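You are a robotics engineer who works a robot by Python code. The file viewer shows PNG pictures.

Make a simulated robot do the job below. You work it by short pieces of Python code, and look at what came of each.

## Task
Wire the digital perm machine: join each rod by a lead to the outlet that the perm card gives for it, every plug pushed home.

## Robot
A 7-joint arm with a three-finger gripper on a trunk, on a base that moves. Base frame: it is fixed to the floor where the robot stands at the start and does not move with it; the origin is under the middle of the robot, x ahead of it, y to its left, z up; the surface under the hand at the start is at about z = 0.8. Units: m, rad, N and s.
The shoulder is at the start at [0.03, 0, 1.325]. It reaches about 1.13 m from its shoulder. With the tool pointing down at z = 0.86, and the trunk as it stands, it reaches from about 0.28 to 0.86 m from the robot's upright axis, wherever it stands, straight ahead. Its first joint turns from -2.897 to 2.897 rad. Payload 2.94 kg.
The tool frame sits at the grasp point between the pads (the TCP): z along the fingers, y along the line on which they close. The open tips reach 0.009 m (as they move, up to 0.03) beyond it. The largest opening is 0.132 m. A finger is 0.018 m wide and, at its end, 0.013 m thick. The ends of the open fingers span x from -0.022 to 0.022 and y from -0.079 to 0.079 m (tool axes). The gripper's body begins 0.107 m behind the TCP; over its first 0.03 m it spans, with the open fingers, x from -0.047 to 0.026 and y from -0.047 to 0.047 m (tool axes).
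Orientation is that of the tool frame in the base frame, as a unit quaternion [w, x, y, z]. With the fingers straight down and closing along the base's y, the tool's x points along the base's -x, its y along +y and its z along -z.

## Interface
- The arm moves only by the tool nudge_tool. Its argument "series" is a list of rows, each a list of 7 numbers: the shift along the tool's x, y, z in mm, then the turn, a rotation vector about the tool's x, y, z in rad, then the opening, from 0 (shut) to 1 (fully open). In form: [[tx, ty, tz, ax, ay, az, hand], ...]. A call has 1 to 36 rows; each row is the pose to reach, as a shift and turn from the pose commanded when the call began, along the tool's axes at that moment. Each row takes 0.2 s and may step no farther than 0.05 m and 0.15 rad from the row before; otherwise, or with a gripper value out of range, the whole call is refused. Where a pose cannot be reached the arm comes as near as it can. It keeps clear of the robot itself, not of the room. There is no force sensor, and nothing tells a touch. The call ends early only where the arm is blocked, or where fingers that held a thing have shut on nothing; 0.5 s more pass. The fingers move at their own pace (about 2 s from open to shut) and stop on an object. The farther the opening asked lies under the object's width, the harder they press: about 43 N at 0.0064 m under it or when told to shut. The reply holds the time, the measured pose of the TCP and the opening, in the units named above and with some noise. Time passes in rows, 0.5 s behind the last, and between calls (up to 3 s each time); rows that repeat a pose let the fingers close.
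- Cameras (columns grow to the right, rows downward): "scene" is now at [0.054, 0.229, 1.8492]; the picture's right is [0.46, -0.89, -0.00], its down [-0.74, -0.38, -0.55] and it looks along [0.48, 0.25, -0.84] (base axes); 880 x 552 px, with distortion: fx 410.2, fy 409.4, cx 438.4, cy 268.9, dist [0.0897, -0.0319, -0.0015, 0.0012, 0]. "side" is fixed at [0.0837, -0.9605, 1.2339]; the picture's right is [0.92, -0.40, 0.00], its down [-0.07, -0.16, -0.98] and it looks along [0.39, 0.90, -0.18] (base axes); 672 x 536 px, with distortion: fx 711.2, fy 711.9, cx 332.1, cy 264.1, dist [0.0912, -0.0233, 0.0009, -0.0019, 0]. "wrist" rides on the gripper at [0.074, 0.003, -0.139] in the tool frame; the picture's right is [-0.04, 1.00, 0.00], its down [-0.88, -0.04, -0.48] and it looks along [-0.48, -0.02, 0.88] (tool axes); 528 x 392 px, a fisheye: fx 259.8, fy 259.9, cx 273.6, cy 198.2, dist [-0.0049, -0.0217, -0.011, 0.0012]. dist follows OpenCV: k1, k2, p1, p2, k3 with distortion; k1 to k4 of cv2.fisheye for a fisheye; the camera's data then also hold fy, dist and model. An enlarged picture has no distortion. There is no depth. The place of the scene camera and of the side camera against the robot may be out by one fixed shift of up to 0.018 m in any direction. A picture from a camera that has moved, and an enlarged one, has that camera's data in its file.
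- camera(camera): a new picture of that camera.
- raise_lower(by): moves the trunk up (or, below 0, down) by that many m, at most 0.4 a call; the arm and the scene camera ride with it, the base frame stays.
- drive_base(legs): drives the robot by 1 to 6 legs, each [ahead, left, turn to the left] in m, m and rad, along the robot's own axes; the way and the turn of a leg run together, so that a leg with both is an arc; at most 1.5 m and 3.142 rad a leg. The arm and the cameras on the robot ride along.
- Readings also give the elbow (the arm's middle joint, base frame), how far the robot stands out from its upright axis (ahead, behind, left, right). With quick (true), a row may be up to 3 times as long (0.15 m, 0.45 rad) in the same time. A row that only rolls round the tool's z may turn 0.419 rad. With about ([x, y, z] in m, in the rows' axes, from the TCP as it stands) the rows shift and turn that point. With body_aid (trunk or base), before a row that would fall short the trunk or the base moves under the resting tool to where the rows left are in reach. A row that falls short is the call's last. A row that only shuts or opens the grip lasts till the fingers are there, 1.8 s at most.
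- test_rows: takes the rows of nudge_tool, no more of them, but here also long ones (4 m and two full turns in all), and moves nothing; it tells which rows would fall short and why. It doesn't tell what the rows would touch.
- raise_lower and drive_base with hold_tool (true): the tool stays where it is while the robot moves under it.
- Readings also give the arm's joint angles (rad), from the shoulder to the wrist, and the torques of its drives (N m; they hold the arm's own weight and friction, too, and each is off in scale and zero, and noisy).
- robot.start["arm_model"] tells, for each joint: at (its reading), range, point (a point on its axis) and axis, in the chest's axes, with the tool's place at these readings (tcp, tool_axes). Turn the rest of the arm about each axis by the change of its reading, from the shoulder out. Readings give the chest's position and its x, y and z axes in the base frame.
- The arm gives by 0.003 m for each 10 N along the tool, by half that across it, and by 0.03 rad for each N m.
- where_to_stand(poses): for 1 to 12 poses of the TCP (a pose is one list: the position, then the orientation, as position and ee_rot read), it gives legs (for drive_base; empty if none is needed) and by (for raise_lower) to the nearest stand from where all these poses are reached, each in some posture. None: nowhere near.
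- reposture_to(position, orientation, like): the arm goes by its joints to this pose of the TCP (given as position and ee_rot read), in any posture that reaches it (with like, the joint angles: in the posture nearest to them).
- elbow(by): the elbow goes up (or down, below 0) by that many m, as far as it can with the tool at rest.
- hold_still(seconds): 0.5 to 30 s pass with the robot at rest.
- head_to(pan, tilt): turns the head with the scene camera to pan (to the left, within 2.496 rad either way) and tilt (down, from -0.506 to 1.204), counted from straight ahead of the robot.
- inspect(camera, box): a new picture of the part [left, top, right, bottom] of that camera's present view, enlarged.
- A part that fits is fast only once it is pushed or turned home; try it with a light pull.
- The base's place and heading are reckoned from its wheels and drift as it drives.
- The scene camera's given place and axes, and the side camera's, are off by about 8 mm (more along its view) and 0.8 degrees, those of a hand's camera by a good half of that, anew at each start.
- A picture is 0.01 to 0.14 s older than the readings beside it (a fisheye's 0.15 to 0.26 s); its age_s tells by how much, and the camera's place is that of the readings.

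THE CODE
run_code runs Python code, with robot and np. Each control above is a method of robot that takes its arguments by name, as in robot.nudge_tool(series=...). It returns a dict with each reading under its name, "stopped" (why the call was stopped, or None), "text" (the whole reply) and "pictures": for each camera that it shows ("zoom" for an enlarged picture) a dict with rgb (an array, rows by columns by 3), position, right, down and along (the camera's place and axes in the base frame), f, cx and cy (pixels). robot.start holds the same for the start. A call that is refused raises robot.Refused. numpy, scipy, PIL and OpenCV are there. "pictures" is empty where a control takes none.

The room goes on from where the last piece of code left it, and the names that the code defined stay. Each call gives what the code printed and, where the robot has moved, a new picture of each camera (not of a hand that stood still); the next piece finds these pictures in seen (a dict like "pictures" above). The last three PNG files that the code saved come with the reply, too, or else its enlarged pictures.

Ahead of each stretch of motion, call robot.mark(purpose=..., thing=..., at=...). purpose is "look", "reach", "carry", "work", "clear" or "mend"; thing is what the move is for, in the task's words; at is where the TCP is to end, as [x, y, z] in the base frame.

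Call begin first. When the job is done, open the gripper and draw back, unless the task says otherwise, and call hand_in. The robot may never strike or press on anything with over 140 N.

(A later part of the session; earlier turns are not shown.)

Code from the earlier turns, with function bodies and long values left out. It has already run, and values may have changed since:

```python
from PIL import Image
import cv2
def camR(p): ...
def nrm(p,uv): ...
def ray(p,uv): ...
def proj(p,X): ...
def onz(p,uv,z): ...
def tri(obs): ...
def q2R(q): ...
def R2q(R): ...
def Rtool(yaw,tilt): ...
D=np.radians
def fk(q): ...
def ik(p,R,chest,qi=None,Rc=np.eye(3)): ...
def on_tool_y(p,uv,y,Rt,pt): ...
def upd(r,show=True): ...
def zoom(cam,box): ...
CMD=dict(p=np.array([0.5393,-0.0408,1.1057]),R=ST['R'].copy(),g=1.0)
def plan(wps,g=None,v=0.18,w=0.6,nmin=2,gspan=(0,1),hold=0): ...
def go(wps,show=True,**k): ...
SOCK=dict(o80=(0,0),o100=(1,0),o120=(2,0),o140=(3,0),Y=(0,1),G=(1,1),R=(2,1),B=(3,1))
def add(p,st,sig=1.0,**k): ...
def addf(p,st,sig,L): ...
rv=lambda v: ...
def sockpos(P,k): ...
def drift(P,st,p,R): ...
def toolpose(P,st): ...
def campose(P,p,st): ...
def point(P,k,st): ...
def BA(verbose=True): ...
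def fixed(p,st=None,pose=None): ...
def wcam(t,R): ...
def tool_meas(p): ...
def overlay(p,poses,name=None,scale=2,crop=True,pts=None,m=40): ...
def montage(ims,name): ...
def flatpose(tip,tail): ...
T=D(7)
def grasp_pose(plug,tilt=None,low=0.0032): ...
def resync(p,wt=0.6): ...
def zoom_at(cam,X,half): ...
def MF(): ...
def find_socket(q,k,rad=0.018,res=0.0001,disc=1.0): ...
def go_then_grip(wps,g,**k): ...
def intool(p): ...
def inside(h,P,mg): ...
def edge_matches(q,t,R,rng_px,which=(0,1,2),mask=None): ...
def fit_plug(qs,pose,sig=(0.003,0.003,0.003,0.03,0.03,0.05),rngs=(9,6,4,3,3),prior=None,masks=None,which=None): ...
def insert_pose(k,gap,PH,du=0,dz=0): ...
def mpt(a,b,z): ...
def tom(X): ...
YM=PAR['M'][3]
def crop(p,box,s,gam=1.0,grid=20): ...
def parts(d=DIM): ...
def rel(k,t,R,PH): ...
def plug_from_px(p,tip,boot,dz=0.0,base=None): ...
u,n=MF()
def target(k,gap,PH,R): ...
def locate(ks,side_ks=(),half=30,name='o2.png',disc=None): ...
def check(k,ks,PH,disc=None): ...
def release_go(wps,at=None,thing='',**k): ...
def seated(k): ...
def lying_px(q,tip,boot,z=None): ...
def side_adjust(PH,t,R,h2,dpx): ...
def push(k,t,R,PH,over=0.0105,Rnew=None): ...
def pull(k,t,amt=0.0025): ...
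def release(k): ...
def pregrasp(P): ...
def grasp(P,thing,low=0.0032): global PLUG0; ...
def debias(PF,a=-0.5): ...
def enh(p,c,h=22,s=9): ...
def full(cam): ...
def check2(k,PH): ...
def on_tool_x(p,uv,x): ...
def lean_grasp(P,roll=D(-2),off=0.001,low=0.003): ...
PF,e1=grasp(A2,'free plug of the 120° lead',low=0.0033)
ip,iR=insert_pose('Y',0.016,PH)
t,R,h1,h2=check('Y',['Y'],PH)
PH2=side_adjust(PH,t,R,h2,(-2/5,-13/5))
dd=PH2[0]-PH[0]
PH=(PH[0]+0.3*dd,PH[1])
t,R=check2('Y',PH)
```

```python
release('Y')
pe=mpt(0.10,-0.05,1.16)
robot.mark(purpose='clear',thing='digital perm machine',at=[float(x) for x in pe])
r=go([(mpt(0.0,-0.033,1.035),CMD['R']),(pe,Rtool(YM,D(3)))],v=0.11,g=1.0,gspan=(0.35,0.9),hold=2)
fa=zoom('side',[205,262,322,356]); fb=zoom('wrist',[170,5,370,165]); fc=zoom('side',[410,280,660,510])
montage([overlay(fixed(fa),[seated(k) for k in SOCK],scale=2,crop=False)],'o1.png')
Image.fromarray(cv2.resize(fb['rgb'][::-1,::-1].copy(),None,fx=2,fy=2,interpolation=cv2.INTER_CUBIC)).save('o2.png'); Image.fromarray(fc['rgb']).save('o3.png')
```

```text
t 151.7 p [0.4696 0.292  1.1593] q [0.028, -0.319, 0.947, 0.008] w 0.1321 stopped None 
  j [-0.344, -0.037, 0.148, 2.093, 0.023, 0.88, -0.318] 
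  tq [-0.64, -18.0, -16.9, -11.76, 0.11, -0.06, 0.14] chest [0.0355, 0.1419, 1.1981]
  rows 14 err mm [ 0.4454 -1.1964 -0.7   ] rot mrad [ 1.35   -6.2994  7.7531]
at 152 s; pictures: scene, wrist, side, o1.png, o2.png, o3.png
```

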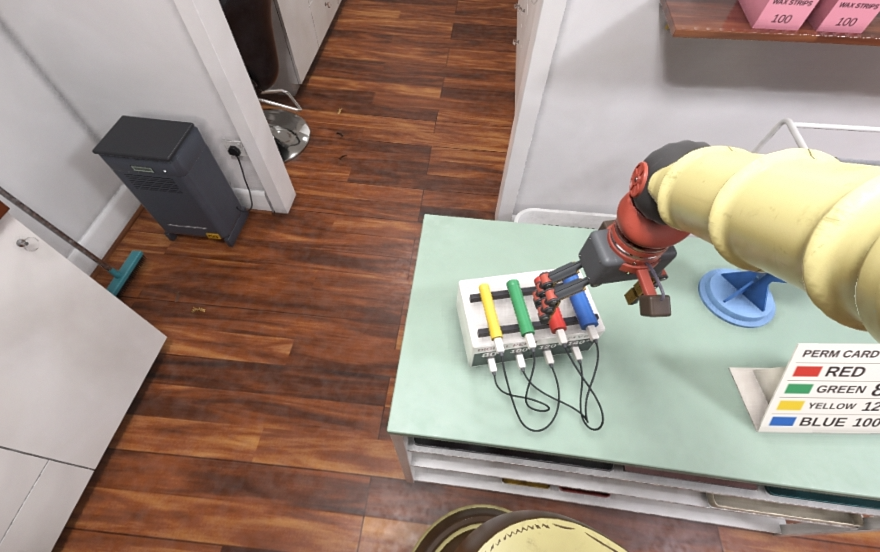

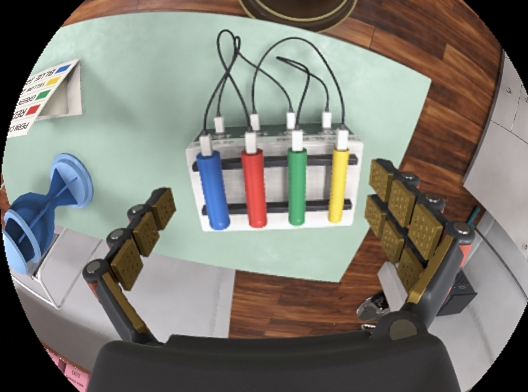

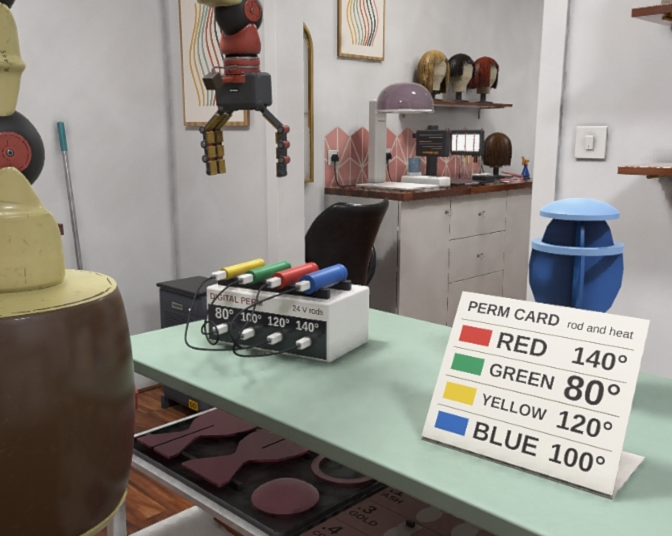

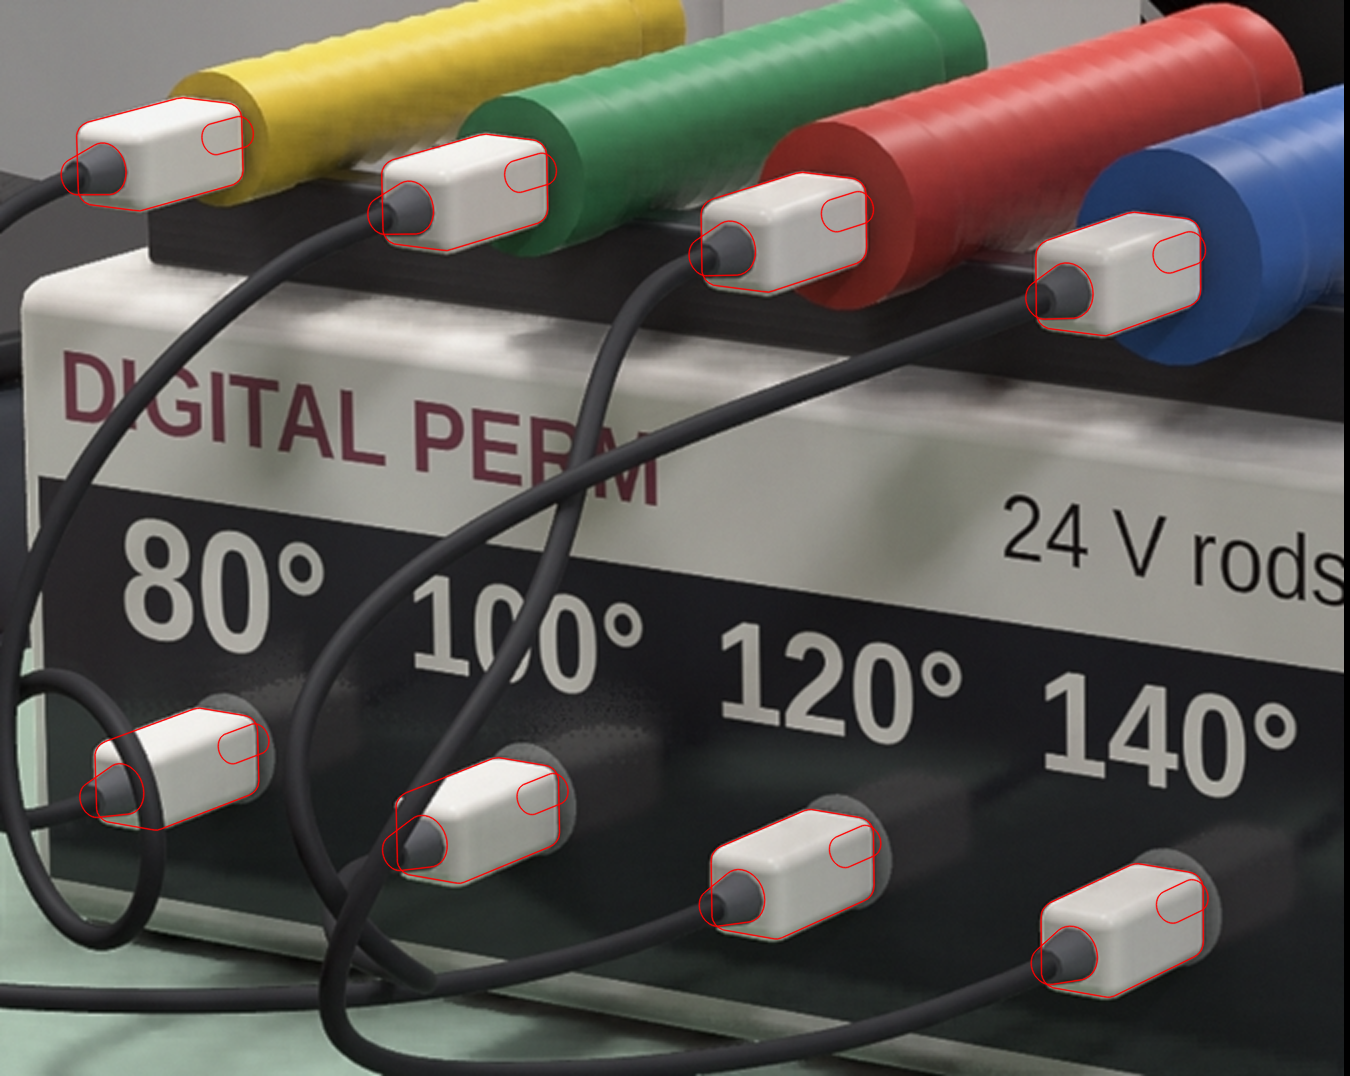

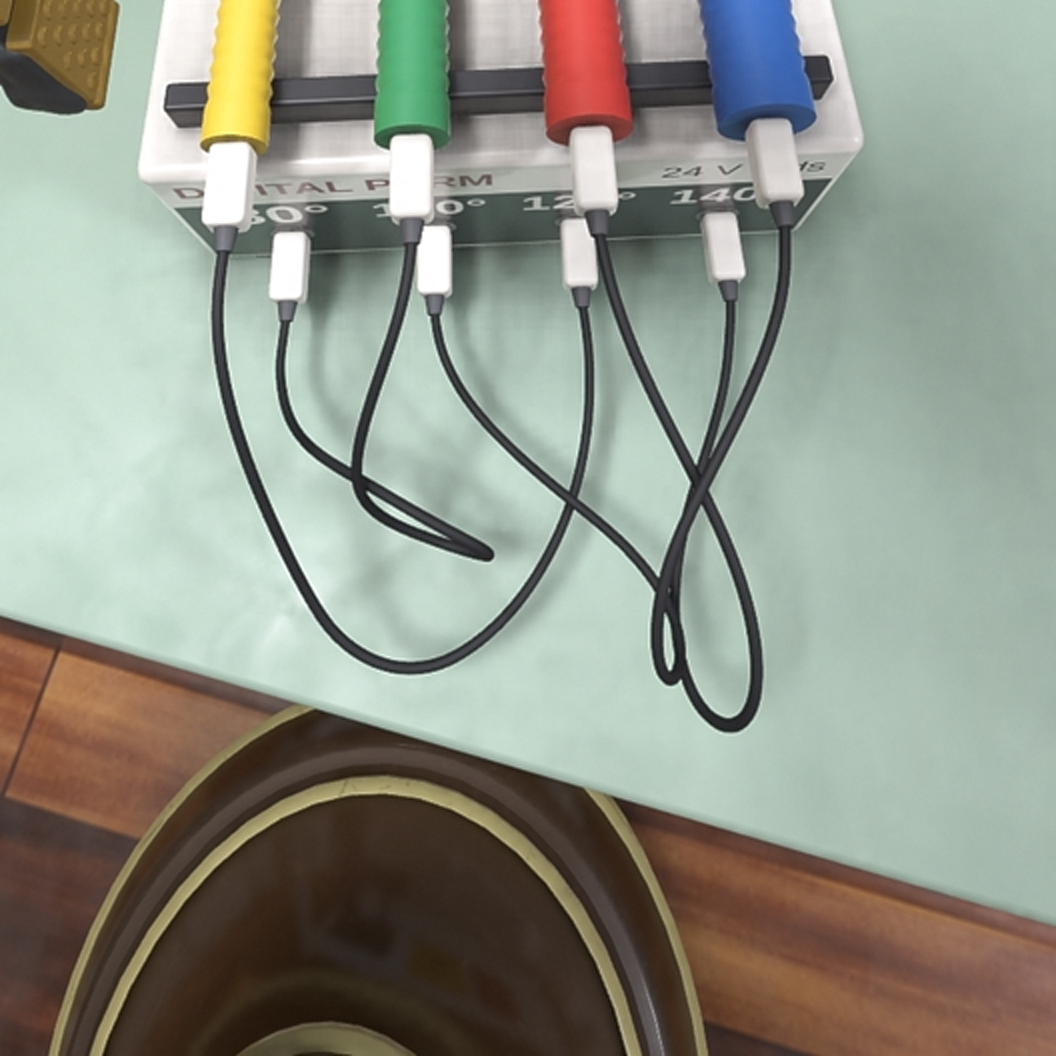

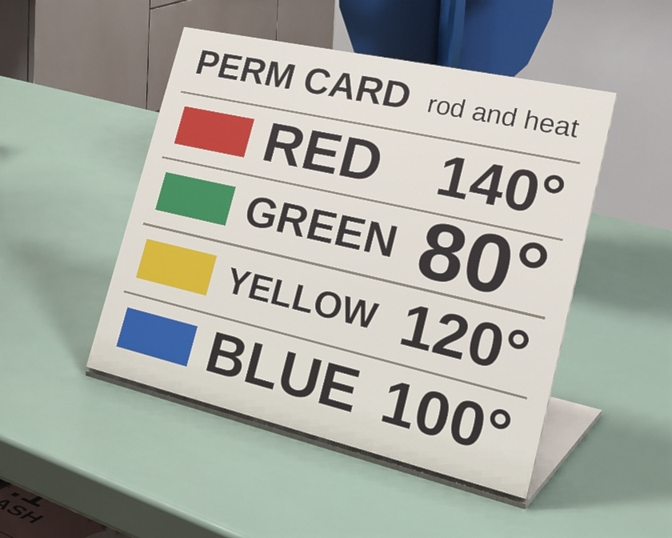

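Request:
hand_in()

```text
Handed in.
```

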